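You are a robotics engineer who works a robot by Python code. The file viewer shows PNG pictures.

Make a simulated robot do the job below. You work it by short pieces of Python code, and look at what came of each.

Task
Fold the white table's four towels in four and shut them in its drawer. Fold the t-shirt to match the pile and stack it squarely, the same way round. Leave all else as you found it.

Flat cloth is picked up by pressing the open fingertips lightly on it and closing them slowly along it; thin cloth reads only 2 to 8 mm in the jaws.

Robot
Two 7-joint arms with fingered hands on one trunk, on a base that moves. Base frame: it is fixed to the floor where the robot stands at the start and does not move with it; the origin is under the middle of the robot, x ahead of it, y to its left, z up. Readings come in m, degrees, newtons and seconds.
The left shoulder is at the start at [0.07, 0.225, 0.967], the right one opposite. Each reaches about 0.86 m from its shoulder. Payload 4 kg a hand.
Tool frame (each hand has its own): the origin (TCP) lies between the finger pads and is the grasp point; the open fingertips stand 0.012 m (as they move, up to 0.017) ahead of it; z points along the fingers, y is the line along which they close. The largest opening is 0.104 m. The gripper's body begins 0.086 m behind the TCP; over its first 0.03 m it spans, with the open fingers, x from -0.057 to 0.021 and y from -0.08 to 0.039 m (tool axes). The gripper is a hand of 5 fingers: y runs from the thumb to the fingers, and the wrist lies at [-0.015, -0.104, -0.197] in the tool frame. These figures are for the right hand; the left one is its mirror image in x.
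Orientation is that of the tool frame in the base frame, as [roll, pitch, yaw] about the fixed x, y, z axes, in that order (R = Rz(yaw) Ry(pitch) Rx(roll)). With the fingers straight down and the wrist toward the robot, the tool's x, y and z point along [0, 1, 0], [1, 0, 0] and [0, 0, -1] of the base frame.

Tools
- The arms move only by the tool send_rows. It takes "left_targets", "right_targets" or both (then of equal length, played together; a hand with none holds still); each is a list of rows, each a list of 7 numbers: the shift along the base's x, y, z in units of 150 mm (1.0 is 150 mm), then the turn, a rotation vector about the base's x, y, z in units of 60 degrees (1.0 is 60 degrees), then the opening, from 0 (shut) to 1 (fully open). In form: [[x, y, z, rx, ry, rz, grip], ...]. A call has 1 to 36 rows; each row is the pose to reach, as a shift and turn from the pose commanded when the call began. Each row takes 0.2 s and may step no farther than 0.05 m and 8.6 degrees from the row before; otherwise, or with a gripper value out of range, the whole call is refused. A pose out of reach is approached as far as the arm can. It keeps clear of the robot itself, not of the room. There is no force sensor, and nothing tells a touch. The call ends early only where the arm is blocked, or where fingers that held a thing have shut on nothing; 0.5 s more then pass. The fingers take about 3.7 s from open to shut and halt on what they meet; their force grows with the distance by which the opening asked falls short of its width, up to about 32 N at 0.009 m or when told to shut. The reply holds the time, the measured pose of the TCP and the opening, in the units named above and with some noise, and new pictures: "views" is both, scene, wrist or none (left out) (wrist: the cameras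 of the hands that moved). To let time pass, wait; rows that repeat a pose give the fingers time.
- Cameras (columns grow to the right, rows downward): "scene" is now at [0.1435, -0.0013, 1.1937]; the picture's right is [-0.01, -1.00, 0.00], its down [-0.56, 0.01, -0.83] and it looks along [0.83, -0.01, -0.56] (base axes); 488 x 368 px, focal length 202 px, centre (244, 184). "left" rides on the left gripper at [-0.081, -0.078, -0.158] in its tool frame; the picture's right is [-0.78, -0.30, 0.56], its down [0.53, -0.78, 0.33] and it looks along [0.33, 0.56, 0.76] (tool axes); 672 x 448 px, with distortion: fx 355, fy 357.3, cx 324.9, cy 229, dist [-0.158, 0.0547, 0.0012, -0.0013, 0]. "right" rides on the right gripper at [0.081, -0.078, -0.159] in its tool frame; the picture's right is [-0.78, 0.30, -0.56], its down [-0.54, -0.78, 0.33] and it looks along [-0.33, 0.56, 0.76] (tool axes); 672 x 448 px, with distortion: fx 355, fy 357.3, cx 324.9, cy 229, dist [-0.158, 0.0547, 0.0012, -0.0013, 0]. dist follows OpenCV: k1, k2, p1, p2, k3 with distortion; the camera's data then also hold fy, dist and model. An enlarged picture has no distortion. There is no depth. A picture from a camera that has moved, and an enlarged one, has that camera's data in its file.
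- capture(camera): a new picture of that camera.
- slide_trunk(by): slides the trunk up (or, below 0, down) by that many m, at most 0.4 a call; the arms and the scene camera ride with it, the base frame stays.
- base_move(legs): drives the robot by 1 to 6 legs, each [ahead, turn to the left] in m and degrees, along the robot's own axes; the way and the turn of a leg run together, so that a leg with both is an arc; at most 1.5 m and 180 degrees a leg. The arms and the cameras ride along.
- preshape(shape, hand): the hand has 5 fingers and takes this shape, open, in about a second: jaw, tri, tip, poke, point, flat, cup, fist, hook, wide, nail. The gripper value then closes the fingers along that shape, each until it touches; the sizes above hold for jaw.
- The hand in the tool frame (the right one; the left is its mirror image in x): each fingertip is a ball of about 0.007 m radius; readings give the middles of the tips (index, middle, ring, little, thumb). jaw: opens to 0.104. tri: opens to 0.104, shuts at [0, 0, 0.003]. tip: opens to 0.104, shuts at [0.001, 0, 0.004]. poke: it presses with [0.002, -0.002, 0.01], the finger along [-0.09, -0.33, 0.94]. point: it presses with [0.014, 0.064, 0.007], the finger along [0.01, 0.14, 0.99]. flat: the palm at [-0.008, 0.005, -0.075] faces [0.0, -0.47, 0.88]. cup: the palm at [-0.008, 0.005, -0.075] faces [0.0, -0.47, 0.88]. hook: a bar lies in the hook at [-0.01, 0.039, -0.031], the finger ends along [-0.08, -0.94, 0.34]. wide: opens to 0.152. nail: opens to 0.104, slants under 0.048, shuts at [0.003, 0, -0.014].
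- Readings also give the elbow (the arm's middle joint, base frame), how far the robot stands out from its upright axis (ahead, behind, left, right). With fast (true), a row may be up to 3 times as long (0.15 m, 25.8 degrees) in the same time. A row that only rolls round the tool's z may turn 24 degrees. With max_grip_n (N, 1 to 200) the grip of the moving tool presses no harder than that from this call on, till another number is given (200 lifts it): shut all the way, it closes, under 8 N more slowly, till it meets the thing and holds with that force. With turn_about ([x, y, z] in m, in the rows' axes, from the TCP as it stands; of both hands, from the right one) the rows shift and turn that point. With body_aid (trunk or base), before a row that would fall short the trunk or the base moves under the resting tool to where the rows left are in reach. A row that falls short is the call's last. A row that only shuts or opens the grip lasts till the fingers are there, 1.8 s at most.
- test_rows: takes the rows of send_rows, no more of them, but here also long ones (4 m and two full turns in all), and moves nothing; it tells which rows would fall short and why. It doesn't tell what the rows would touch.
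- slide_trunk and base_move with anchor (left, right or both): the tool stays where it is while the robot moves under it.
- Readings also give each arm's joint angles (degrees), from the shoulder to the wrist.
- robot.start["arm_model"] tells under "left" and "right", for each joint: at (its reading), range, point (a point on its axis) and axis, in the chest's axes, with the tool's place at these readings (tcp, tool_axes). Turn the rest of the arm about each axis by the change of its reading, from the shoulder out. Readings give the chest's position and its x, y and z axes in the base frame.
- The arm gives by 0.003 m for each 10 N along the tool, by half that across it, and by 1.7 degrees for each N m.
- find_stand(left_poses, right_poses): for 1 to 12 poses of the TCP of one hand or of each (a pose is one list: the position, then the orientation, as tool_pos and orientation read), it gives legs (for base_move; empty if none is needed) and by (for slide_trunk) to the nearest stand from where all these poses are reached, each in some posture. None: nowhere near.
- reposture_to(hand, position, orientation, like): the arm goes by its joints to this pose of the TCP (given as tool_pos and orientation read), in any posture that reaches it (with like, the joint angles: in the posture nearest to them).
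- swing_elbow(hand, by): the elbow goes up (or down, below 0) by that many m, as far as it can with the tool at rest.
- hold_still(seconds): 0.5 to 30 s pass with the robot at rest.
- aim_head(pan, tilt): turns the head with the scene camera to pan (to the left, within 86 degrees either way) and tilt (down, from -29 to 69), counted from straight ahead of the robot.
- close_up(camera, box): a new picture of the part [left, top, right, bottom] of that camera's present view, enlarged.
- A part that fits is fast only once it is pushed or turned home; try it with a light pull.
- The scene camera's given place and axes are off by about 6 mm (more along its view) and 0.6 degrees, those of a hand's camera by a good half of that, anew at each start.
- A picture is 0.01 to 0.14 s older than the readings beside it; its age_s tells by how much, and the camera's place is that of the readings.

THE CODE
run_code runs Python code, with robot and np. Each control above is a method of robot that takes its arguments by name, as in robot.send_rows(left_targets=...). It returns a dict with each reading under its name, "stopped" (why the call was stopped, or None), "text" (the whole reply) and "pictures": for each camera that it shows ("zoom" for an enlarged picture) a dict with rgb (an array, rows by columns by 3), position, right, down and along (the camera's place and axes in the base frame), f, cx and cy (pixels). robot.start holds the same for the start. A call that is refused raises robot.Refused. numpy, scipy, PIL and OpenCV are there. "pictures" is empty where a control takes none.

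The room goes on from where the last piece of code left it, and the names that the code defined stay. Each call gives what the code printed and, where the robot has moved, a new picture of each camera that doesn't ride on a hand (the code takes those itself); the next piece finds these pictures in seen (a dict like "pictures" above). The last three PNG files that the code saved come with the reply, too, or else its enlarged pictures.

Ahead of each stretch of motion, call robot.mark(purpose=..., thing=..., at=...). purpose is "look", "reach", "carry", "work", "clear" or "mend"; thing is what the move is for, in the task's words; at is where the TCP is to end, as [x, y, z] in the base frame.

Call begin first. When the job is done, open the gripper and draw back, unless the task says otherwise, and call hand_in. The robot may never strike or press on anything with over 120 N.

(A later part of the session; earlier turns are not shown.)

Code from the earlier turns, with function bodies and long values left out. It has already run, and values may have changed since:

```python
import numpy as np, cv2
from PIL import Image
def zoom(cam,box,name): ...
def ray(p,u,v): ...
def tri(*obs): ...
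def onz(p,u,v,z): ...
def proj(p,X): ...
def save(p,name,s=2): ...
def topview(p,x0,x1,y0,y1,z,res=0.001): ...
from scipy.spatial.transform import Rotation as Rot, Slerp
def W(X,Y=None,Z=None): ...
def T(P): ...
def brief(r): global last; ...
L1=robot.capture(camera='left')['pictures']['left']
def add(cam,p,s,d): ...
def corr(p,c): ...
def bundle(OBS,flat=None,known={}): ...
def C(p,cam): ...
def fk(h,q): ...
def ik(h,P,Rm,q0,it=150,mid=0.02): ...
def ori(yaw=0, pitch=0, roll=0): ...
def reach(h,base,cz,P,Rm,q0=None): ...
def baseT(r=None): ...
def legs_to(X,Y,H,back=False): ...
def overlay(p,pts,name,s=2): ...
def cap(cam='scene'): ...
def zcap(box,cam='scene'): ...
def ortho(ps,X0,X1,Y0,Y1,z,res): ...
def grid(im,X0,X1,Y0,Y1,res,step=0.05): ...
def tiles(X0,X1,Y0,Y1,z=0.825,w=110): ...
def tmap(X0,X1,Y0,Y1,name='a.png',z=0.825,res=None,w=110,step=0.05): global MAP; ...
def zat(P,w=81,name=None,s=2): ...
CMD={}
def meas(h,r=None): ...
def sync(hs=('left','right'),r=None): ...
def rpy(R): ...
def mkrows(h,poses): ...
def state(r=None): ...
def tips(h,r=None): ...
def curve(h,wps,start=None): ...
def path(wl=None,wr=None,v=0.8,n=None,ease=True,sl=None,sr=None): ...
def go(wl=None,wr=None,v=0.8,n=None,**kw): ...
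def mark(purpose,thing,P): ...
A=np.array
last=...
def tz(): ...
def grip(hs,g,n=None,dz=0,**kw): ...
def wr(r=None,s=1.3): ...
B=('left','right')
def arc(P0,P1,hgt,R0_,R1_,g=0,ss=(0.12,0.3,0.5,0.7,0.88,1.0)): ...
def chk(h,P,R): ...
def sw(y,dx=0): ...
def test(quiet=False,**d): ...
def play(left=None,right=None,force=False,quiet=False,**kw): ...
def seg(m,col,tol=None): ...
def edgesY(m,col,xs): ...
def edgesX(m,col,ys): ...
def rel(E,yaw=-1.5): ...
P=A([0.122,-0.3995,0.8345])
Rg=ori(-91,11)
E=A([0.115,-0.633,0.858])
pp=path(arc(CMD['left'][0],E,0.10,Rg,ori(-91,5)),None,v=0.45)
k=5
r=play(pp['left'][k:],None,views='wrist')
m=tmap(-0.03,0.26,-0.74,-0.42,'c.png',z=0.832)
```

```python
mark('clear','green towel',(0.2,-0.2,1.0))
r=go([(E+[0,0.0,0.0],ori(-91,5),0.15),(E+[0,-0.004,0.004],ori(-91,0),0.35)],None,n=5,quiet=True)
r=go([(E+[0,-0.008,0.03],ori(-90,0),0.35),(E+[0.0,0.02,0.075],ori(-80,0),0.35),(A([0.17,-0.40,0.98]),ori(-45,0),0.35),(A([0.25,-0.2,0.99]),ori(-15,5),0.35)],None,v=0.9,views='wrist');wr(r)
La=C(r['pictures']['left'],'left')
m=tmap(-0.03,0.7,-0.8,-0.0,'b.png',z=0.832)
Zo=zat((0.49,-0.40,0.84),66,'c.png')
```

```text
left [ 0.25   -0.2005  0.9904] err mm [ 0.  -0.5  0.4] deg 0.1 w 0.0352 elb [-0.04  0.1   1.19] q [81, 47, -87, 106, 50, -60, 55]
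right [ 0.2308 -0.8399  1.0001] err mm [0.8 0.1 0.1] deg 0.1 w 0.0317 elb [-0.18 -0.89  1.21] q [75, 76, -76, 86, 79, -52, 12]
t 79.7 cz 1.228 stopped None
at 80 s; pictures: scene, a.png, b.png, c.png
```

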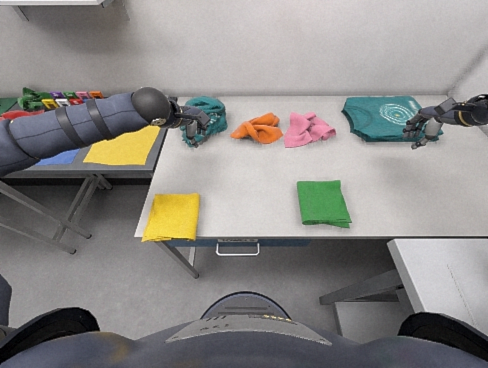

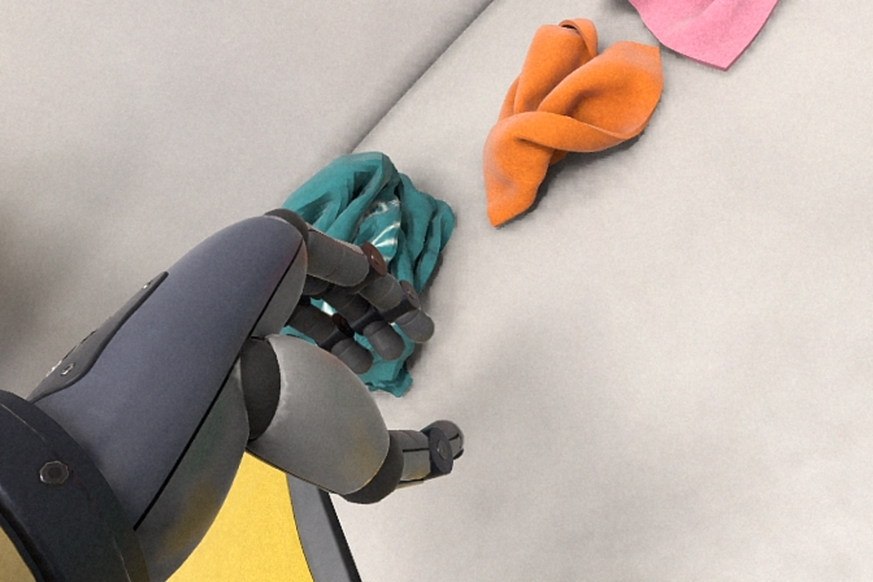

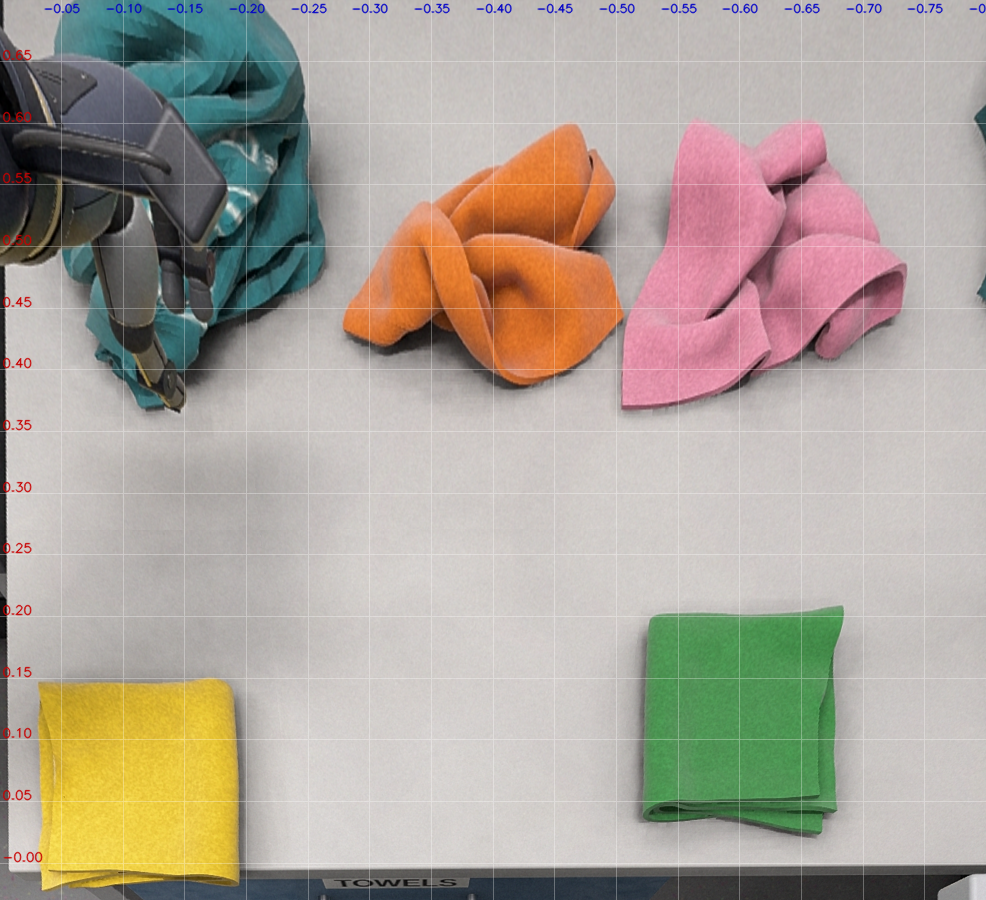

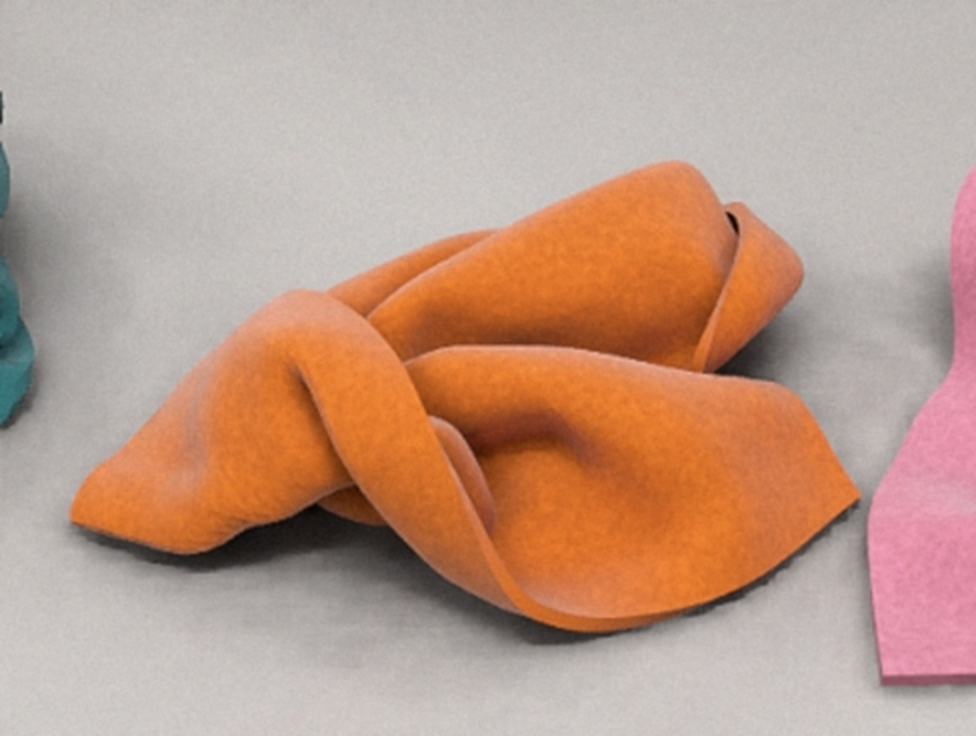

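```python
Zp=zat((0.47,-0.62,0.84),66,'c.png')
cz=last['chest position'][2]
for bx in (-0.348,-0.27,-0.24):
    print(bx)
    for h,P,o in [('left',(0.392,-0.535,0.833),ori(-20,0)),('left',(0.392,-0.535,0.833),ori(-35,0)),('right',(0.395,-0.53,0.833),ori(-30,0)),('right',(0.445,-0.48,0.833),ori(30,0)),('left',(0.30,-0.40,1.28),ori(-20,50)),('right',(0.30,-0.45,1.28),ori(20,50)),('right',(0.28,-0.45,1.0),ori(45,45))]:
        q,e,el=reach(h,(bx,-0.347,0),cz,P,o,last[h+'_joint angles']);print('  ',h,P,round(e,3),q.round(0))
print(last['stands out'])
save(cap('scene'),'a.png');save(cap('right'),'b.png',1.3)
```

```text
-0.348
   left (0.392, -0.535, 0.833) 0.065 [ 69. -21. -83.  18.  49. -37.  33.]
   left (0.392, -0.535, 0.833) 0.122 [  69.  -16. -104.   16.   87.  -34.    7.]
   right (0.395, -0.53, 0.833) 0.0 [ 69.  12. -83.  41.  38. -61.  74.]
   right (0.445, -0.48, 0.833) 0.033 [ 71.   0. -78.   6. 100. -39. -38.]
   left (0.3, -0.4, 1.28) 0.0 [ 94.  22. -77. 102.  17. -63.  73.]
   right (0.3, -0.45, 1.28) 0.0 [ 86.  46. -66. 112.  27. -51.  61.]
   right (0.28, -0.45, 1.0) 0.0 [ 57.  51. -74.  98.  42.  -1.  26.]
-0.27
   left (0.392, -0.535, 0.833) 0.014 [ 68. -21. -90.  26.  48. -43.  43.]
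   left (0.392, -0.535, 0.833) 0.011 [ 69. -21. -90.  22.  66. -37.  16.]
   right (0.395, -0.53, 0.833) 0.0 [ 65.  26. -84.  72.  32. -73.  87.]
   right (0.445, -0.48, 0.833) 0.0 [ 68.  22. -83.  50.  75. -39.  -1.]
   left (0.3, -0.4, 1.28) 0.0 [ 96.  24. -77. 117.  18. -76.  78.]
   right (0.3, -0.45, 1.28) 0.0 [ 87.  52. -65. 128.  27. -61.  67.]
   right (0.28, -0.45, 1.0) 0.0 [ 40.  57. -60. 115.  16.  -8.  47.]
-0.24
   left (0.392, -0.535, 0.833) 0.0 [ 68. -20. -92.  33.  46. -47.  49.]
   left (0.392, -0.535, 0.833) 0.0 [ 69. -17. -92.  33.  59. -41.  27.]
   right (0.395, -0.53, 0.833) 0.0 [ 63.  30. -84.  81.  30. -76.  90.]
   right (0.445, -0.48, 0.833) 0.0 [ 67.  27. -85.  62.  69. -39.   9.]
   left (0.3, -0.4, 1.28) 0.0 [ 97.  24. -77. 122.  18. -81.  80.]
   right (0.3, -0.45, 1.28) 0.0 [ 88.  54. -65. 134.  28. -64.  69.]
   right (0.28, -0.45, 1.0) 0.0 [ 35.  60. -57. 121.   5. -10.  56.]
[0.66, 0.27, 0.52, 0.6]
at 80 s; pictures: c.png, a.png, b.png
```

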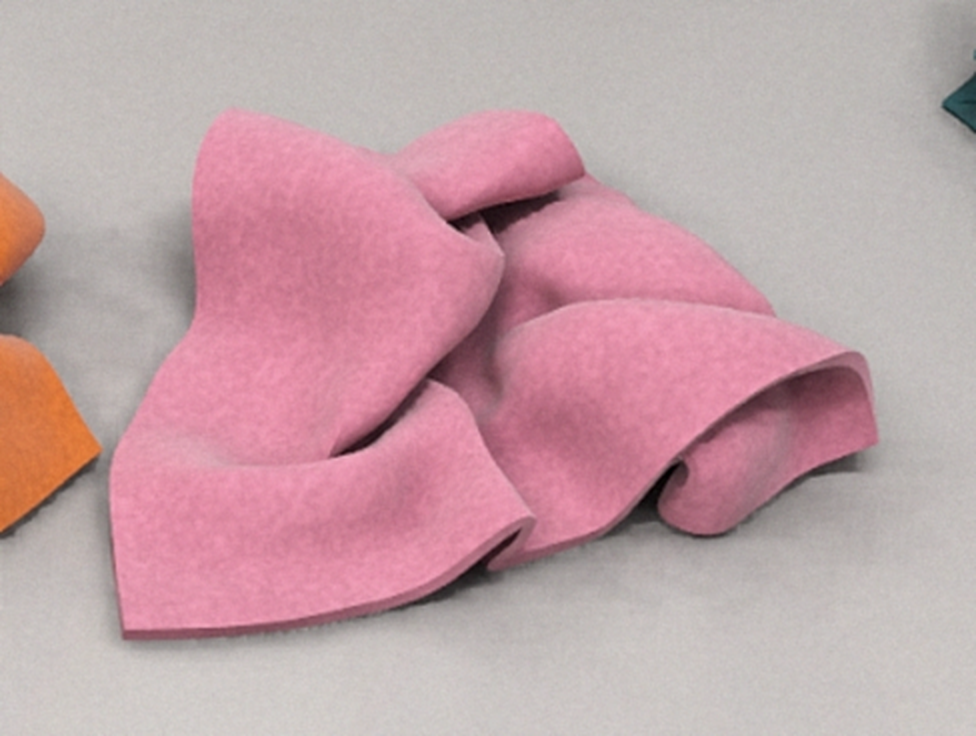

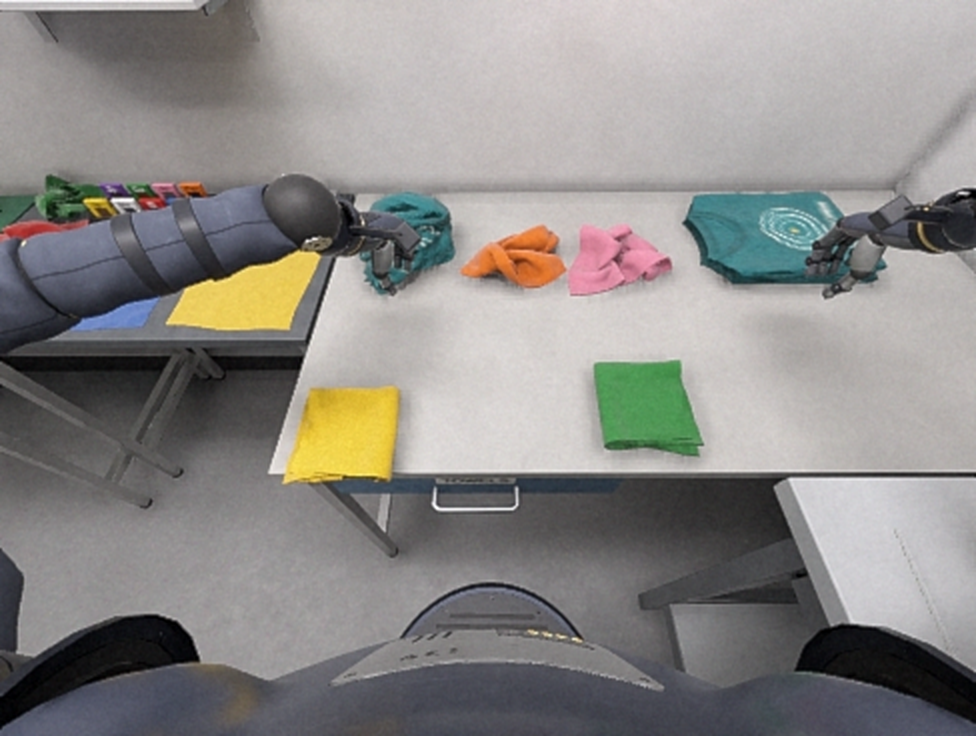

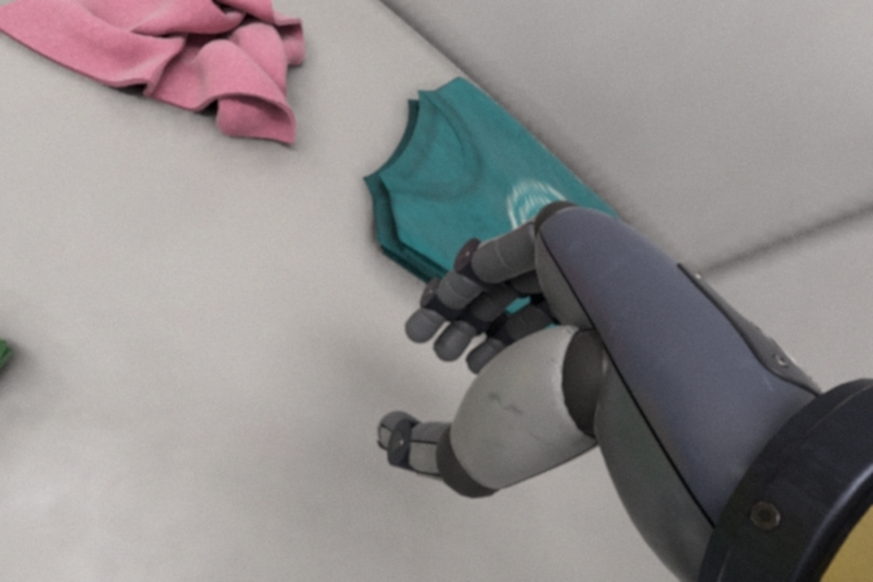

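```python
Rb=cap('right')
print(T(tri((Zp,878/2,445/2),(Rb,296/1.3,143/1.3))[0]),T(tri((Zp,125/2,636/2),(C(L1,'left'),692/1.5,22/1.5))[0]),T(tri((Zp,532/2,520/2),(Rb,158/1.3,84/1.3))[0]))
mark('reach','pink towel',(0.39,-0.535,0.9))
r=robot.base_move(legs=[[0.102,0]]);last=r;sync();print(baseT(),r['stopped'])
r=go([(A([0.385,-0.45,0.94]),ori(-10,5),0.32),(A([0.39,-0.525,0.88]),ori(-8,5),0.3)],[(A([0.38,-0.80,0.96]),ori(5,10),0.35),(A([0.42,-0.775,0.93]),ori(10,15),0.4)],v=0.9,views='wrist');wr(r)
Lb=C(r['pictures']['left'],'left');Rb=C(r['pictures']['right'],'right')
Zp2=zat((0.44,-0.64,0.84),80,'c.png')
```

```text
[ 0.4495 -0.7318  0.83  ] [ 0.3737 -0.506   0.8275] [ 0.4054 -0.6204  0.8414]
[-0.2485 -0.3443 -0.4   ] None
left [ 0.3874 -0.5253  0.8814] err mm [-2.6 -0.3  1.4] deg 0.3 w 0.0319 elb [ 0.12 -0.23  1.13] q [71, -14, -92, 49, 34, -61, 71]
right [ 0.4175 -0.7752  0.9313] err mm [-2.5 -0.2  1.3] deg 0.2 w 0.0416 elb [-0.03 -0.86  1.16] q [65, 64, -77, 77, 77, -26, 5]
t 83.9 cz 1.2281 stopped None
at 84 s; pictures: scene, a.png, b.png, c.png
```

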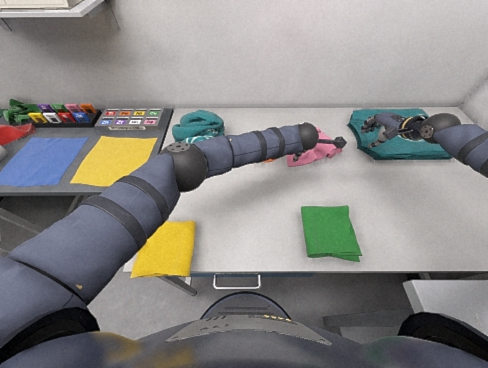

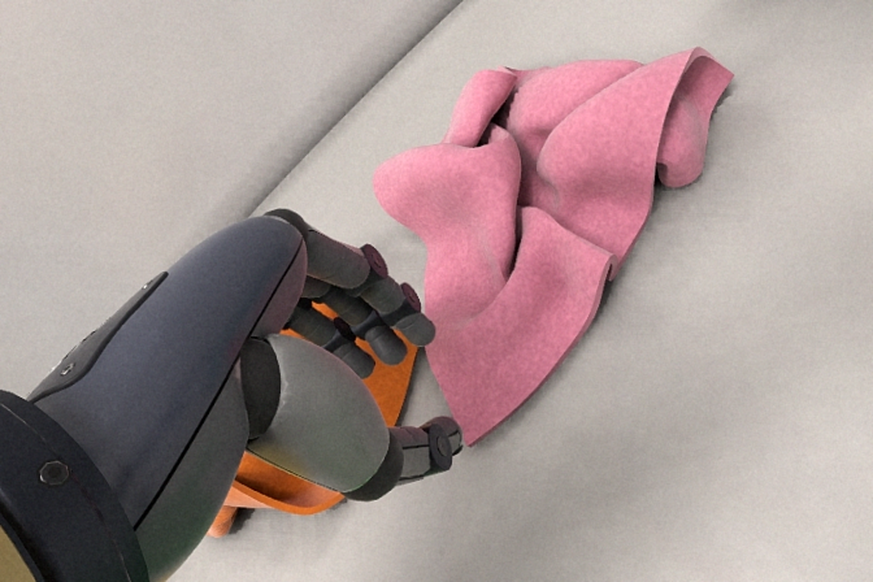

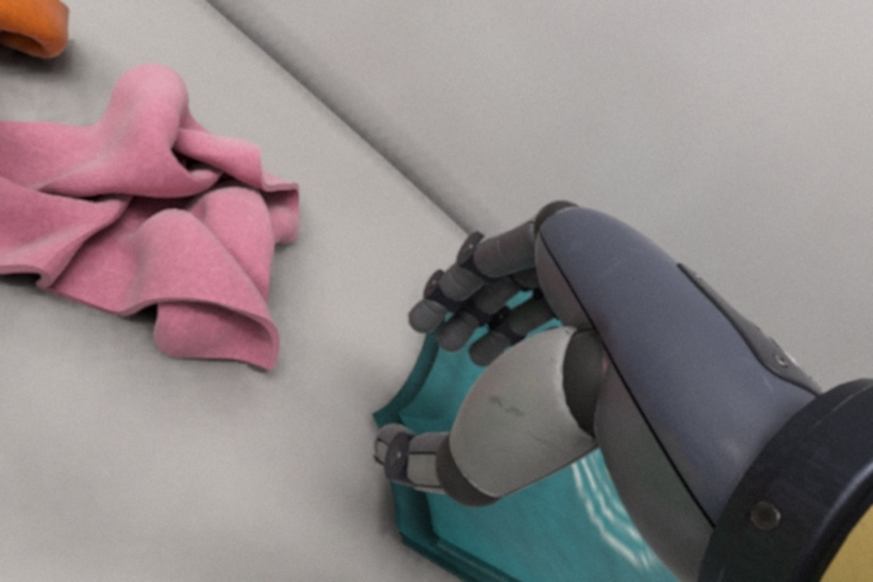

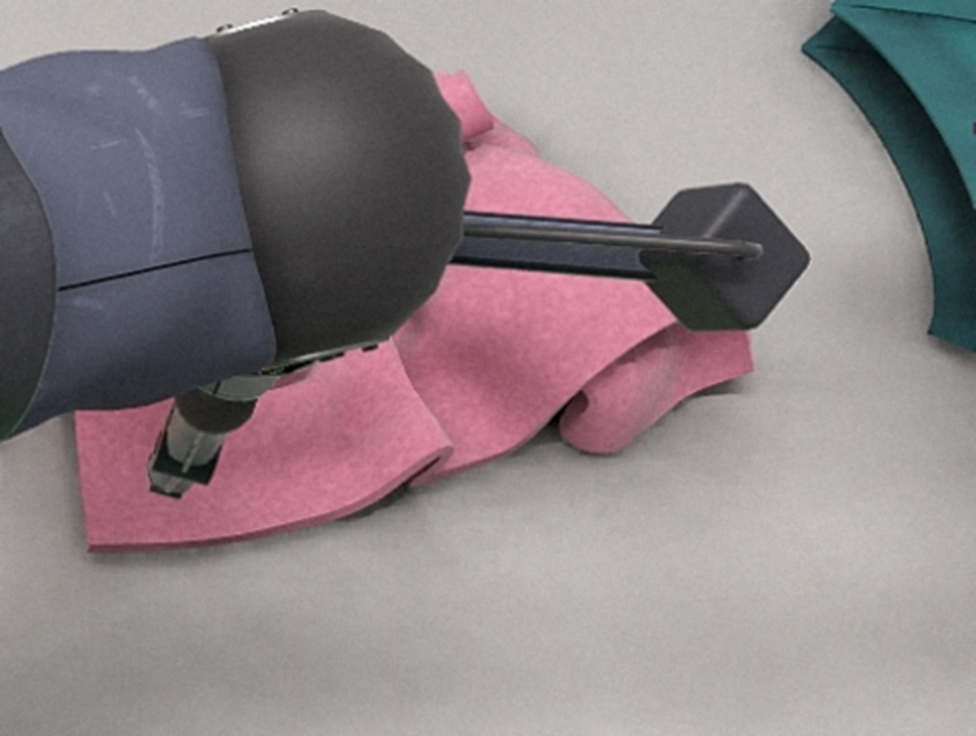

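```python
sync()
ZL=zcap([440,10,600,170],'left');save(ZL,'a.png',1.3)
ZR=zcap([80,180,260,300],'right');save(ZR,'b.png',1.3)
def epi(p1,uv1,p2,name,s=1.3,zs=np.arange(0.82,0.9,0.01)):
    im=cv2.resize(p2['rgb'],None,fx=s,fy=s,interpolation=cv2.INTER_CUBIC)
    for k,(u,v) in enumerate(uv1):
        for z in zs:
            q=proj(p2,onz(p1,u,v,z))[0]*s;c=[(255,0,0),(0,0,255),(0,160,0),(0,0,0),(255,255,0)][k%5]
            cv2.circle(im,(int(q[0]),int(q[1])),2,c,-1)
            if abs(z*50-round(z*50))<1e-3: cv2.putText(im,'%.2f'%z,(int(q[0])+3,int(q[1])),0,0.35,c,1)
    Image.fromarray(im).save(name)
epi(Zp,[(878/2,445/2),(850/2,355/2),(790/2,372/2),(700/2,435/2)],ZR,'b.png')
epi(Zp,[(878/2,445/2),(850/2,355/2),(790/2,372/2),(700/2,435/2)],ZL,'a.png')
```

```text
at 84 s; pictures: b.png, a.png
```

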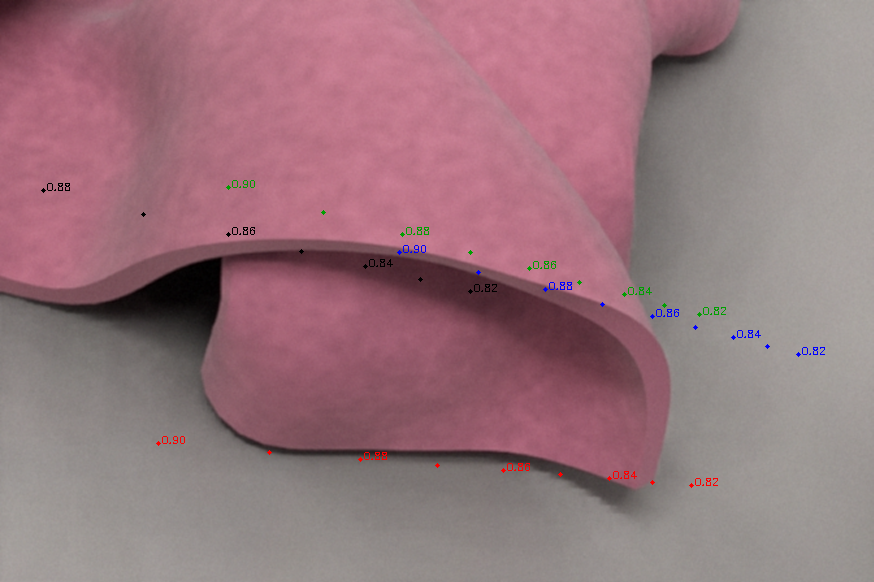

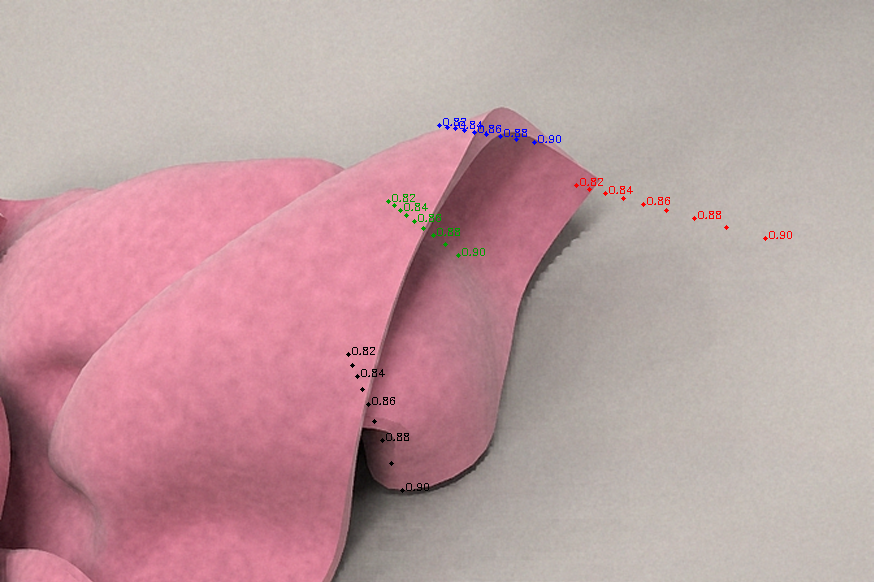

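```python
for u,v,z in [(850,355,0.862),(790,372,0.866),(700,435,0.858)]: print(T(onz(Zp,u/2,v/2,z)))
PL=A([0.395,-0.534,0.8325]);PR=A([0.453,-0.712,0.853]);RL=ori(-12,2);RR=ori(15,30)
mark('reach','pink towel',PL)
r=go([(PL+[0,0,0.025],RL,0.3),(PL,RL,0.3)],[(PR+[-0.012,-0.008,0.035],RR,0.33),(PR,RR,0.33)],v=0.6,views='wrist');wr(r)
print(tips('left')[[0,1,4]],tips('right')[[0,1,4]])
```

```text
[ 0.4492 -0.7123  0.862 ]
[ 0.4373 -0.6913  0.866 ]
[ 0.4206 -0.6653  0.858 ]
left hand would fall short: row 4, 5 (row 4: the arm would meet the robot's body; short by 0.007 m and 0.0 degrees; the last pose is in reach with the trunk moved by -0.05 m; with body_aid the robot looks for a place from which the rows are in reach)
Traceback (most recent call last):
  File "code41", line 5, in <module>
    r=go([(PL+[0,0,0.025],RL,0.3),(PL,RL,0.3)],[(PR+[-0.012,-0.008,0.035],RR,0.33),(PR,RR,0.33)],v=0.6,views='wrist');wr(r)
  File "code13", line 63, in go
    def go(wl=None,wr=None,v=0.8,n=None,**kw): return play(**path(wl,wr,v,n),**kw)
                                                      ~~~~^^^^^^^^^^^^^^^^^^^^^^^^
  File "code25", line 13, in play
    if not force and not test(left=left,right=right): raise RuntimeError('not in reach; nothing moved')
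                                                      ^^^^^^^^^^^^^^^^^^^^^^^^^^^^^^^^^^^^^^^^^^^^^^^^^
RuntimeError: not in reach; nothing moved
at 84 s; pictures: scene
```

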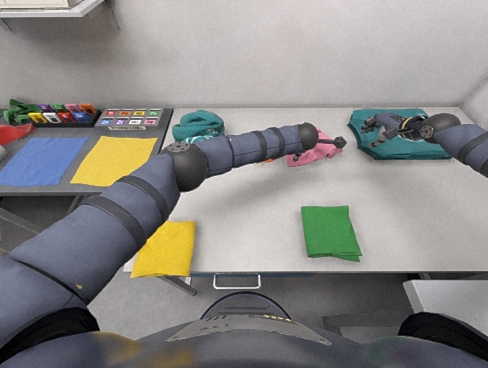

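```python
PR=A([0.460,-0.709,0.853])
for yaw in (-22,-30,-38):
    RL=ori(yaw,3);d=A([np.cos(np.radians(yaw)),np.sin(np.radians(yaw)),0]);PL=A([0.373,-0.523,0.8325])+0.0235*d
    pp=path([(PL+[0,0,0.025],RL,0.3),(PL,RL,0.3)],[(PR+[-0.014,-0.008,0.035],RR,0.33),(PR,RR,0.33)],v=0.6)
    if test(**pp): break
print(yaw,PL)
r=play(**pp,views='wrist');wr(r)
print(tips('left')[[0,1,4]],tips('right')[[0,1,4]])
```

```text
-22 [ 0.3948 -0.5318  0.8325]
left [ 0.395  -0.532   0.8339] err mm [ 0.2 -0.2  1.4] deg 0.3 w 0.0317 elb [ 0.11 -0.24  1.11] q [67, -17, -90, 36, 42, -45, 49]
right [ 0.4587 -0.7092  0.8539] err mm [-1.3 -0.2  0.9] deg 0.2 w 0.035 elb [ 0.01 -0.82  1.11] q [57, 52, -83, 65, 66, 2, 13]
t 85.4 cz 1.2282 stopped None
[[ 0.4147 -0.5463  0.8311]
 [ 0.4208 -0.5307  0.8314]
 [ 0.3729 -0.5232  0.8293]] [[ 0.4794 -0.6975  0.8623]
 [ 0.484  -0.7138  0.863 ]
 [ 0.4393 -0.7142  0.8386]]
at 85 s; pictures: scene, a.png, b.png
```

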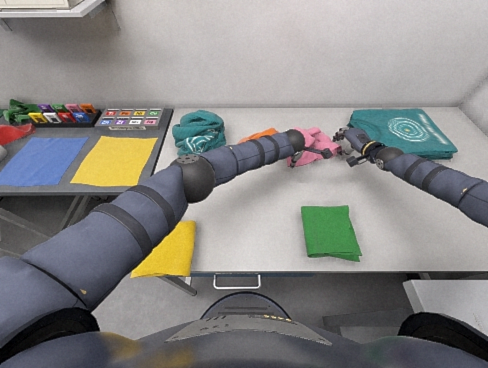

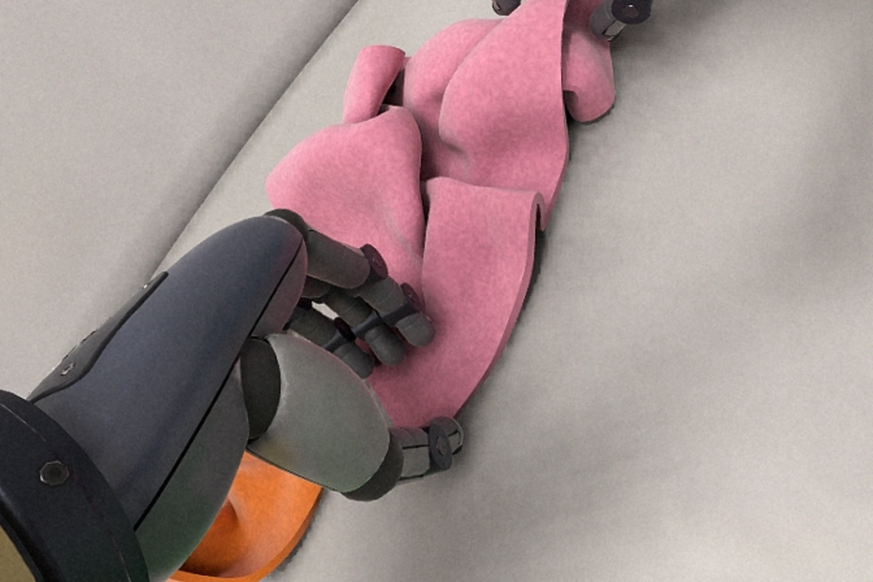

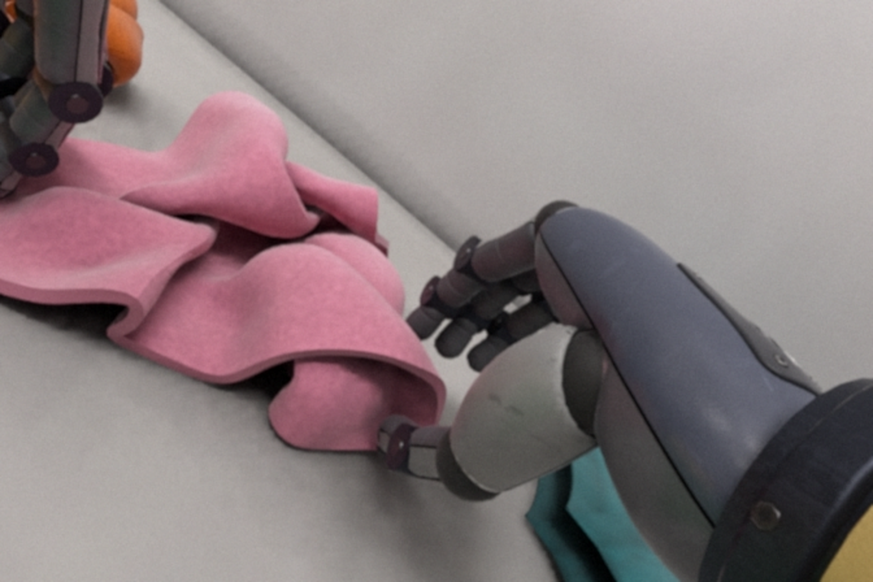

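```python
r=grip(B,0,n=6,views='wrist');wr(r)
mark('work','pink towel',(0.38,-0.47,1.0))
r=go([(PL+[-0.003,0.005,0.04],RL,0),(A([0.385,-0.48,0.98]),ori(-10,15),0)],[(PR+[-0.008,0,0.03],RR,0),(A([0.40,-0.715,0.98]),ori(5,22),0)],v=0.5,views='wrist');wr(r)
zat((0.42,-0.60,0.9),130,'c.png');
```

```text
left [ 0.3955 -0.5312  0.8337] err mm [0.7 0.6 1.2] deg 0.4 w 0.0068 elb [ 0.11 -0.24  1.11] q [67, -17, -90, 36, 41, -45, 49]
right [ 0.4589 -0.7093  0.8538] err mm [-1.1 -0.3  0.8] deg 0.4 w 0.0072 elb [ 0.01 -0.82  1.11] q [57, 52, -82, 65, 66, 2, 13]
t 87.4 cz 1.2281 stopped None
left [ 0.3856 -0.4795  0.9799] err mm [ 0.6  0.5 -0.1] deg 0.2 w 0.0016 elb [ 0.15 -0.14  1.16] q [79, 0, -90, 77, 29, -70, 78]
right [ 0.3991 -0.7149  0.9806] err mm [-0.9  0.1  0.6] deg 0.1 w 0.0023 elb [-0.06 -0.86  1.12] q [43, 63, -46, 97, 43, -38, 34]
t 89.9 cz 1.2279 stopped None
at 90 s; pictures: scene, a.png, b.png, c.png
```

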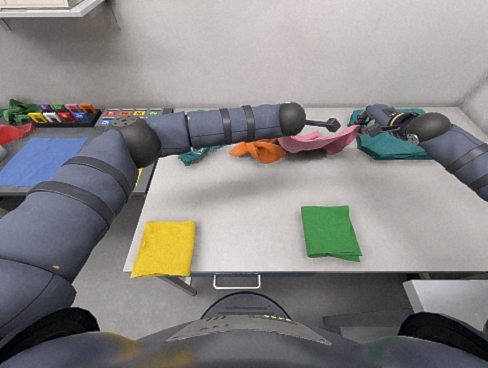

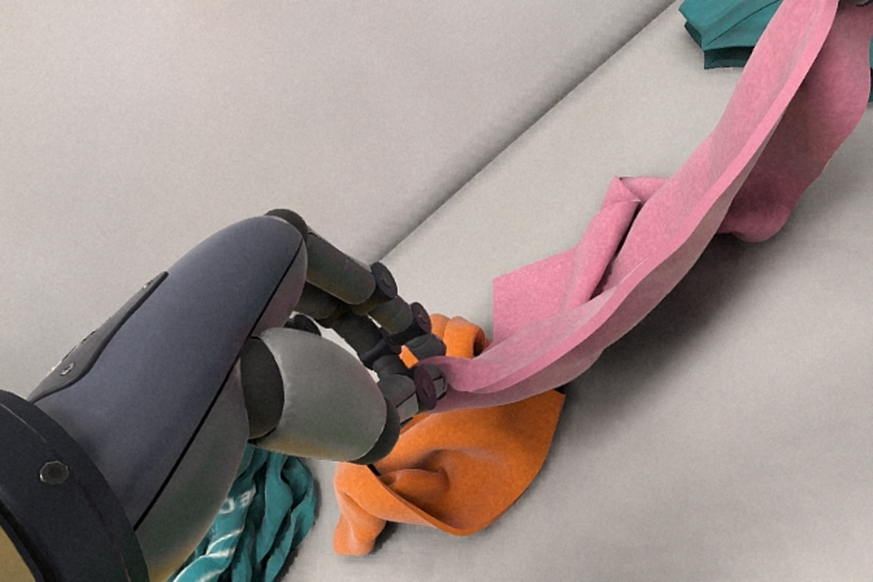

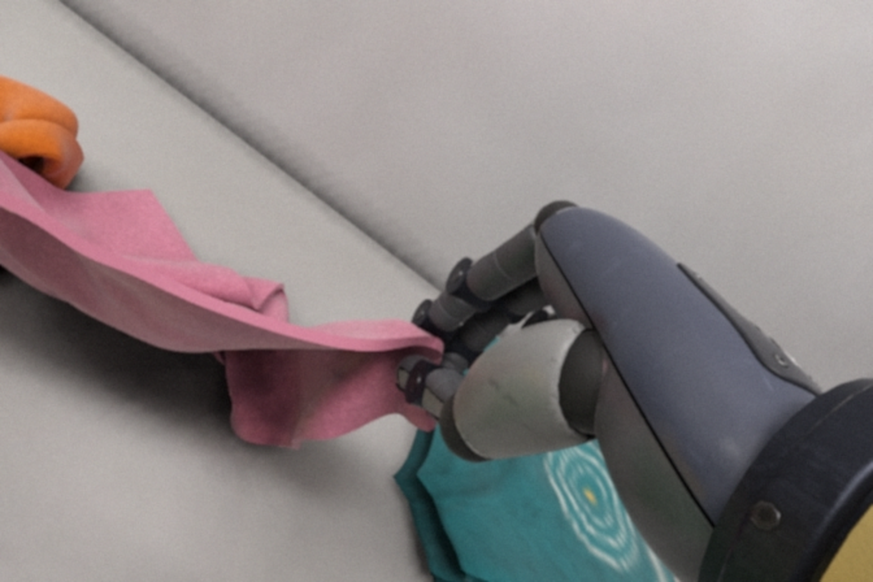

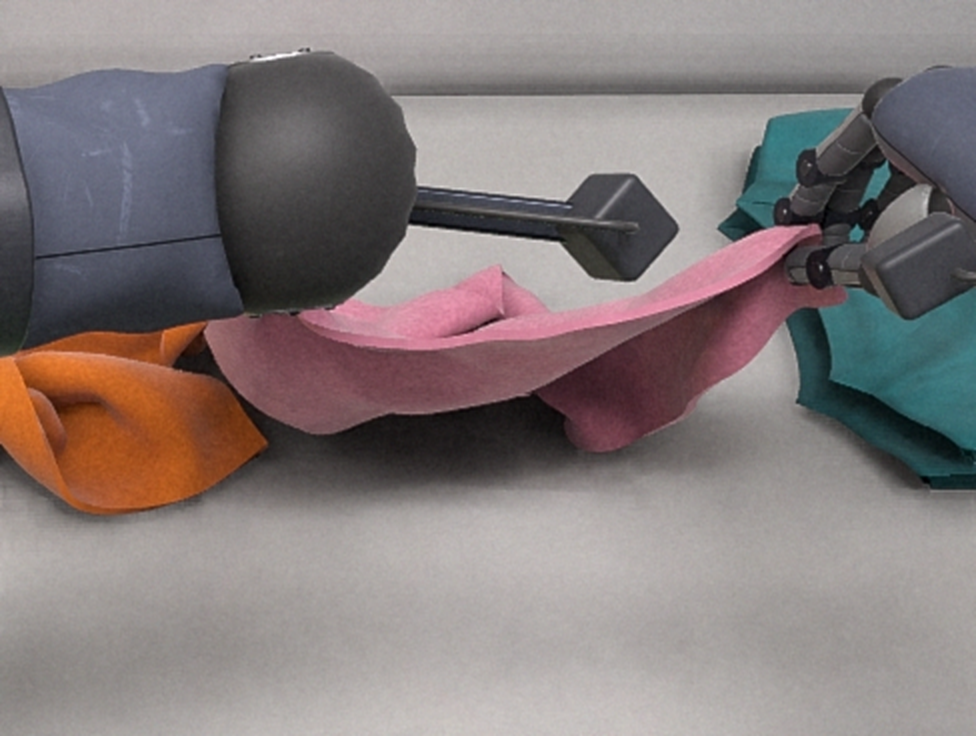

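```python
def chk(h,P,R,cz=None,base=None,q0=None):
    b=baseT() if base is None else A(base);cz=cz or last['chest position'][2]
    q,e,el=reach(h,b,cz,P,R,last[h+'_joint angles'] if q0 is None else q0)
    el=Rot.from_euler('z',b[2],degrees=True).apply(el)+[b[0],b[1],cz]
    print(h,np.round(P,3),'e',round(e,3),q.round(0),el.round(2));return q
for yc in (-0.21,-0.35):
  for X,z,p in [(0.19,1.135,0),(0.19,1.135,15),(0.36,0.975,10),(0.24,0.85,30)]:
    chk('left',(X,yc+0.125,z),ori(-8,p));chk('right',(X,yc-0.125,z),ori(8,p))
```

```text
left [ 0.19  -0.085  1.135] e 0.0 [ 93.  75. -70. 133.  78. -83.  50.] [-0.07  0.19  1.24]
right [ 0.19  -0.335  1.135] e 0.0 [  84.   15.  -64.  120.   57. -113.   80.] [ 0.14 -0.64  1.2 ]
left [ 0.19  -0.085  1.135] e 0.005 [ 83.  84. -64. 142.  64. -70.  55.] [-0.12  0.21  1.23]
right [ 0.19  -0.335  1.135] e 0.0 [  84.   17.  -70.  130.   42. -112.   85.] [ 0.14 -0.65  1.2 ]
left [ 0.36  -0.085  0.975] e 0.0 [ 80.  61. -91. 106.  45. -49.  55.] [0.   0.16 1.2 ]
right [ 0.36  -0.335  0.975] e 0.0 [ 56.  13. -60.  96.  18. -83.  53.] [ 0.09 -0.63  1.05]
left [ 0.24  -0.085  0.85 ] e 0.0 [  55.   69. -106.  120.  -35.  -51.  114.] [-0.07  0.18  1.15]
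right [ 0.24  -0.335  0.85 ] e 0.0 [ 17.  18. -62. 110. -35. -66.  65.] [-0.08 -0.65  0.92]
left [ 0.19  -0.225  1.135] e 0.0 [ 92.  46. -69. 132.  70. -97.  74.] [0.07 0.1  1.24]
right [ 0.19  -0.475  1.135] e 0.0 [  72.   38.  -47.  132.   62. -113.   65.] [ 0.08 -0.76  1.16]
left [ 0.19  -0.225  1.135] e 0.006 [ 85.  47. -66. 142.  52. -98.  77.] [0.06 0.11 1.22]
right [ 0.19  -0.475  1.135] e 0.005 [  62.   36.  -41.  142.   43. -113.   60.] [ 0.07 -0.75  1.11]
left [ 0.36  -0.225  0.975] e 0.0 [ 79.  41. -89. 106.  37. -64.  70.] [0.08 0.08 1.18]
right [ 0.36  -0.475  0.975] e 0.0 [ 52.  35. -54. 106.  28. -75.  47.] [ 0.05 -0.75  1.07]
left [ 0.24  -0.225  0.85 ] e 0.0 [  59.   45. -110.  120.  -24.  -73.  107.] [0.03 0.1  1.1 ]
right [ 0.24  -0.475  0.85 ] e 0.0 [  8.  39. -49. 120. -26. -53.  66.] [-0.13 -0.76  0.97]
at 90 s; pictures: none, as the robot has not moved
```

```python
def pair(X,yc,z,p,hw=0.125,yaw=8,g=0): return (A([X,yc+hw,z]),ori(-yaw,p),g),(A([X,yc-hw,z]),ori(yaw,p),g)
def pairs(lst,**k):
    ps=[pair(*a,**k) for a in lst];return [p[0] for p in ps],[p[1] for p in ps]
mark('carry','pink towel',(0.215,-0.085,1.155))
wl,wr_=pairs([(0.365,-0.59,1.08,18),(0.31,-0.52,1.17,18),(0.25,-0.33,1.17,14),(0.215,-0.215,1.155,10)],hw=0.124,yaw=12)
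r=go(wl,wr_,v=0.6,views='wrist');wr(r)
zat((0.22,-0.215,0.98),200,'c.png');
```

```text
left [ 0.2154 -0.0905  1.1552] err mm [0.4 0.5 0.2] deg 0.2 w 0.0014 elb [-0.08  0.19  1.23] q [89, 77, -65, 134, 73, -74, 46]
right [ 0.2149 -0.3385  1.1552] err mm [-0.1  0.5  0.2] deg 0.1 w 0.0022 elb [ 0.14 -0.68  1.24] q [92, 21, -71, 123, 54, -102, 80]
t 94.5 cz 1.2273 stopped None
at 96 s; pictures: scene, a.png, b.png, c.png
```

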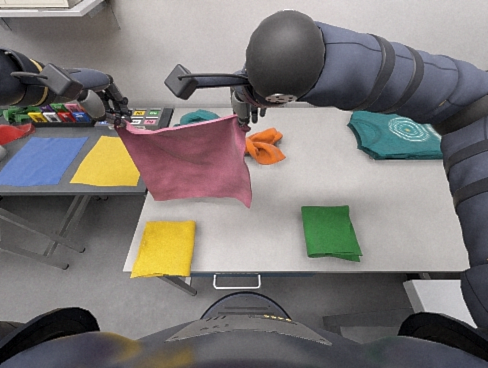

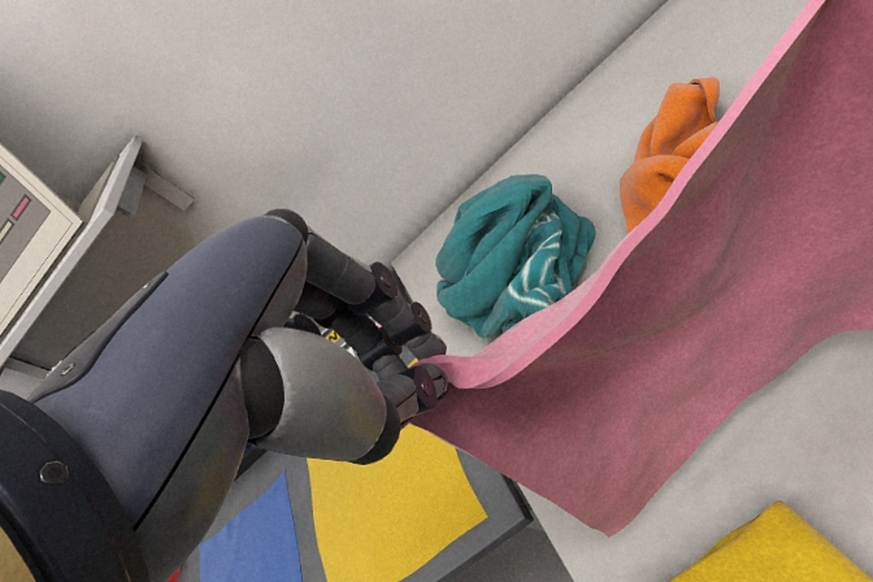

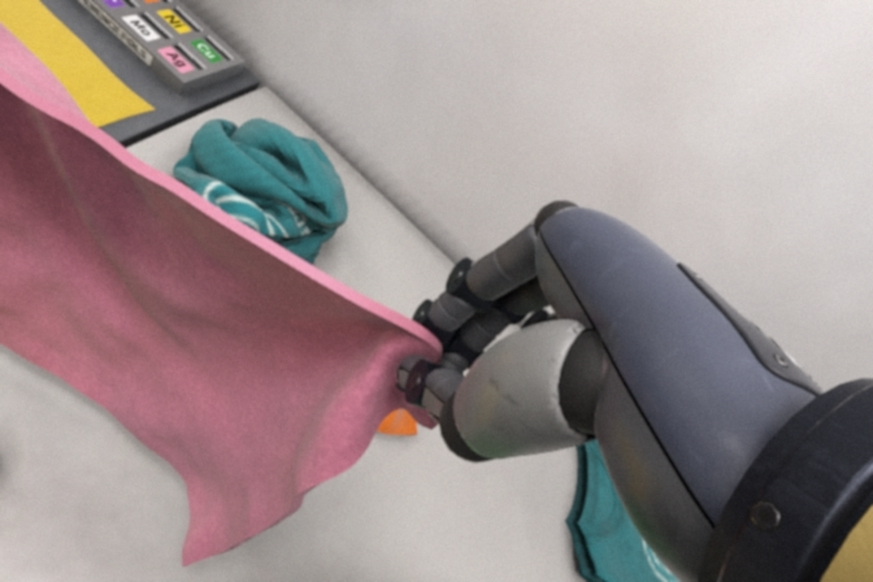

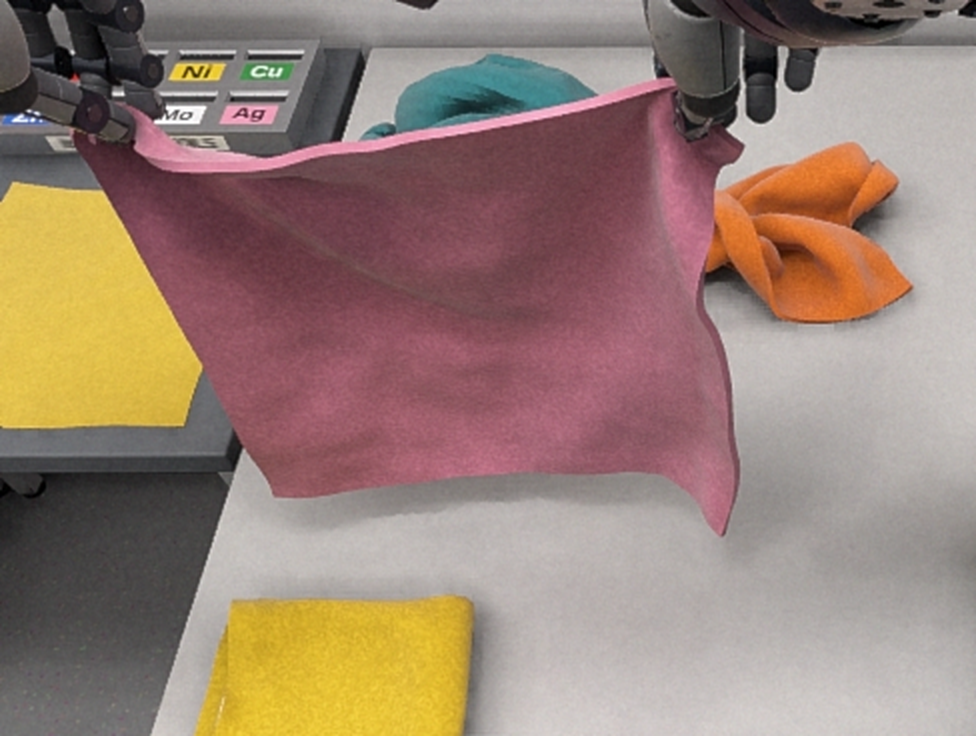

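```python
Lc=cap('left');Rc=cap('right');Zs=zat((0.22,-0.215,0.98),200)
print('BL',T(tri((Zs,275/2,496/2),(Lc,610/1.3,535/1.3))[0]),'BR',T(tri((Zs,722/2,536/2),(Rc,184/1.3,566/1.3))[0]))
print('TR corner',T(tri((Zs,744/2,155/2),(Rc,432/1.3,428/1.3))[0]),tips('right')[[0,1,4]],tips('left')[[0,1,4]])
zat(CMD['left'][0],70,'a.png');zat(CMD['right'][0],70,'b.png');
```

```text
BL [ 0.1883 -0.0664  0.8877] BR [ 0.1459 -0.3441  0.9153]
TR corner [ 0.2056 -0.3561  1.1459] [[ 0.2266 -0.33    1.1526]
 [ 0.2219 -0.3487  1.1545]
 [ 0.2137 -0.3363  1.1565]] [[ 0.2272 -0.101   1.1518]
 [ 0.2241 -0.0807  1.1533]
 [ 0.2131 -0.0933  1.1547]]
at 98 s; pictures: a.png, b.png
```

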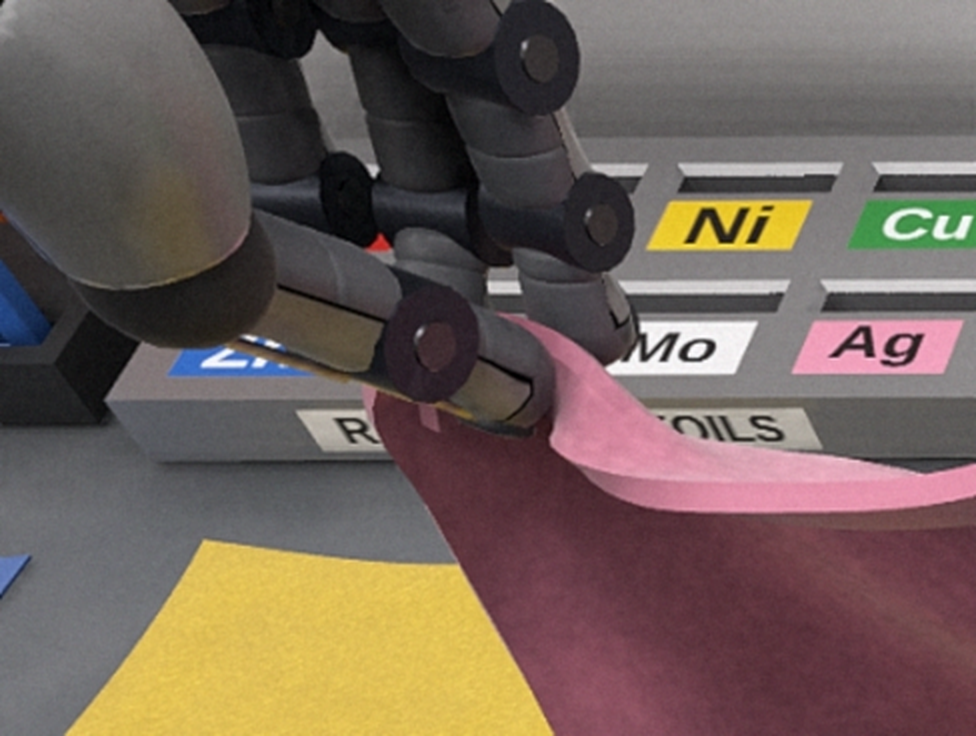

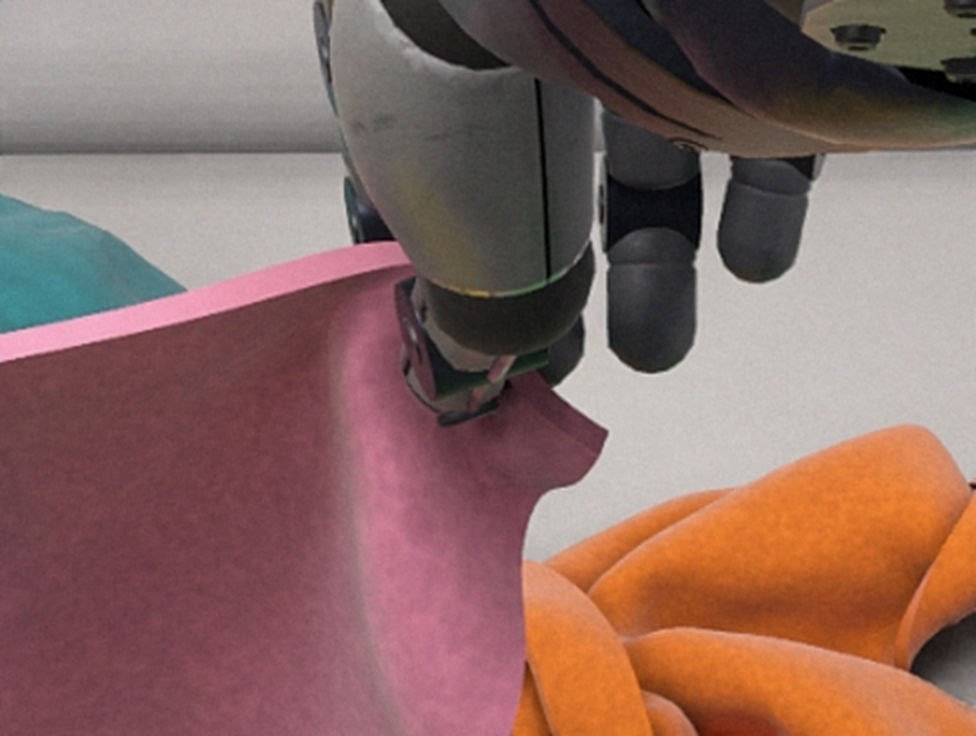

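```python
def pp2(X,z,p,yc=-0.215,hw=0.128,yl=-12,yr=32,g=0): return (A([X,yc+hw,z]),ori(yl,p),g),(A([X,yc-hw,z]),ori(yr,p),g)
def two(l): return [a for a,b in l],[b for a,b in l]
mark('work','pink towel',(0.375,-0.087,0.96))
wl,wr_=two([pp2(0.212,1.115,10,yr=28),pp2(0.235,1.08,10),pp2(0.30,1.025,10),pp2(0.372,0.962,10)])
r=go(wl,wr_,v=0.4,views='wrist');wr(r)
m=tmap(0.08,0.5,-0.45,0.02,'c.png')
```

```text
left [ 0.3719 -0.0865  0.9619] err mm [-0.1  0.5 -0.1] deg 0.3 w 0.0014 elb [0.   0.15 1.17] q [70, 59, -79, 102, 48, -47, 44]
right [ 0.3713 -0.343   0.9619] err mm [-0.7  0.  -0.1] deg 0.1 w 0.0022 elb [ 0.11 -0.7   1.13] q [71, 26, -80, 92, 44, -54, 42]
t 101.2 cz 1.2279 stopped None
at 102 s; pictures: scene, a.png, b.png, c.png
```

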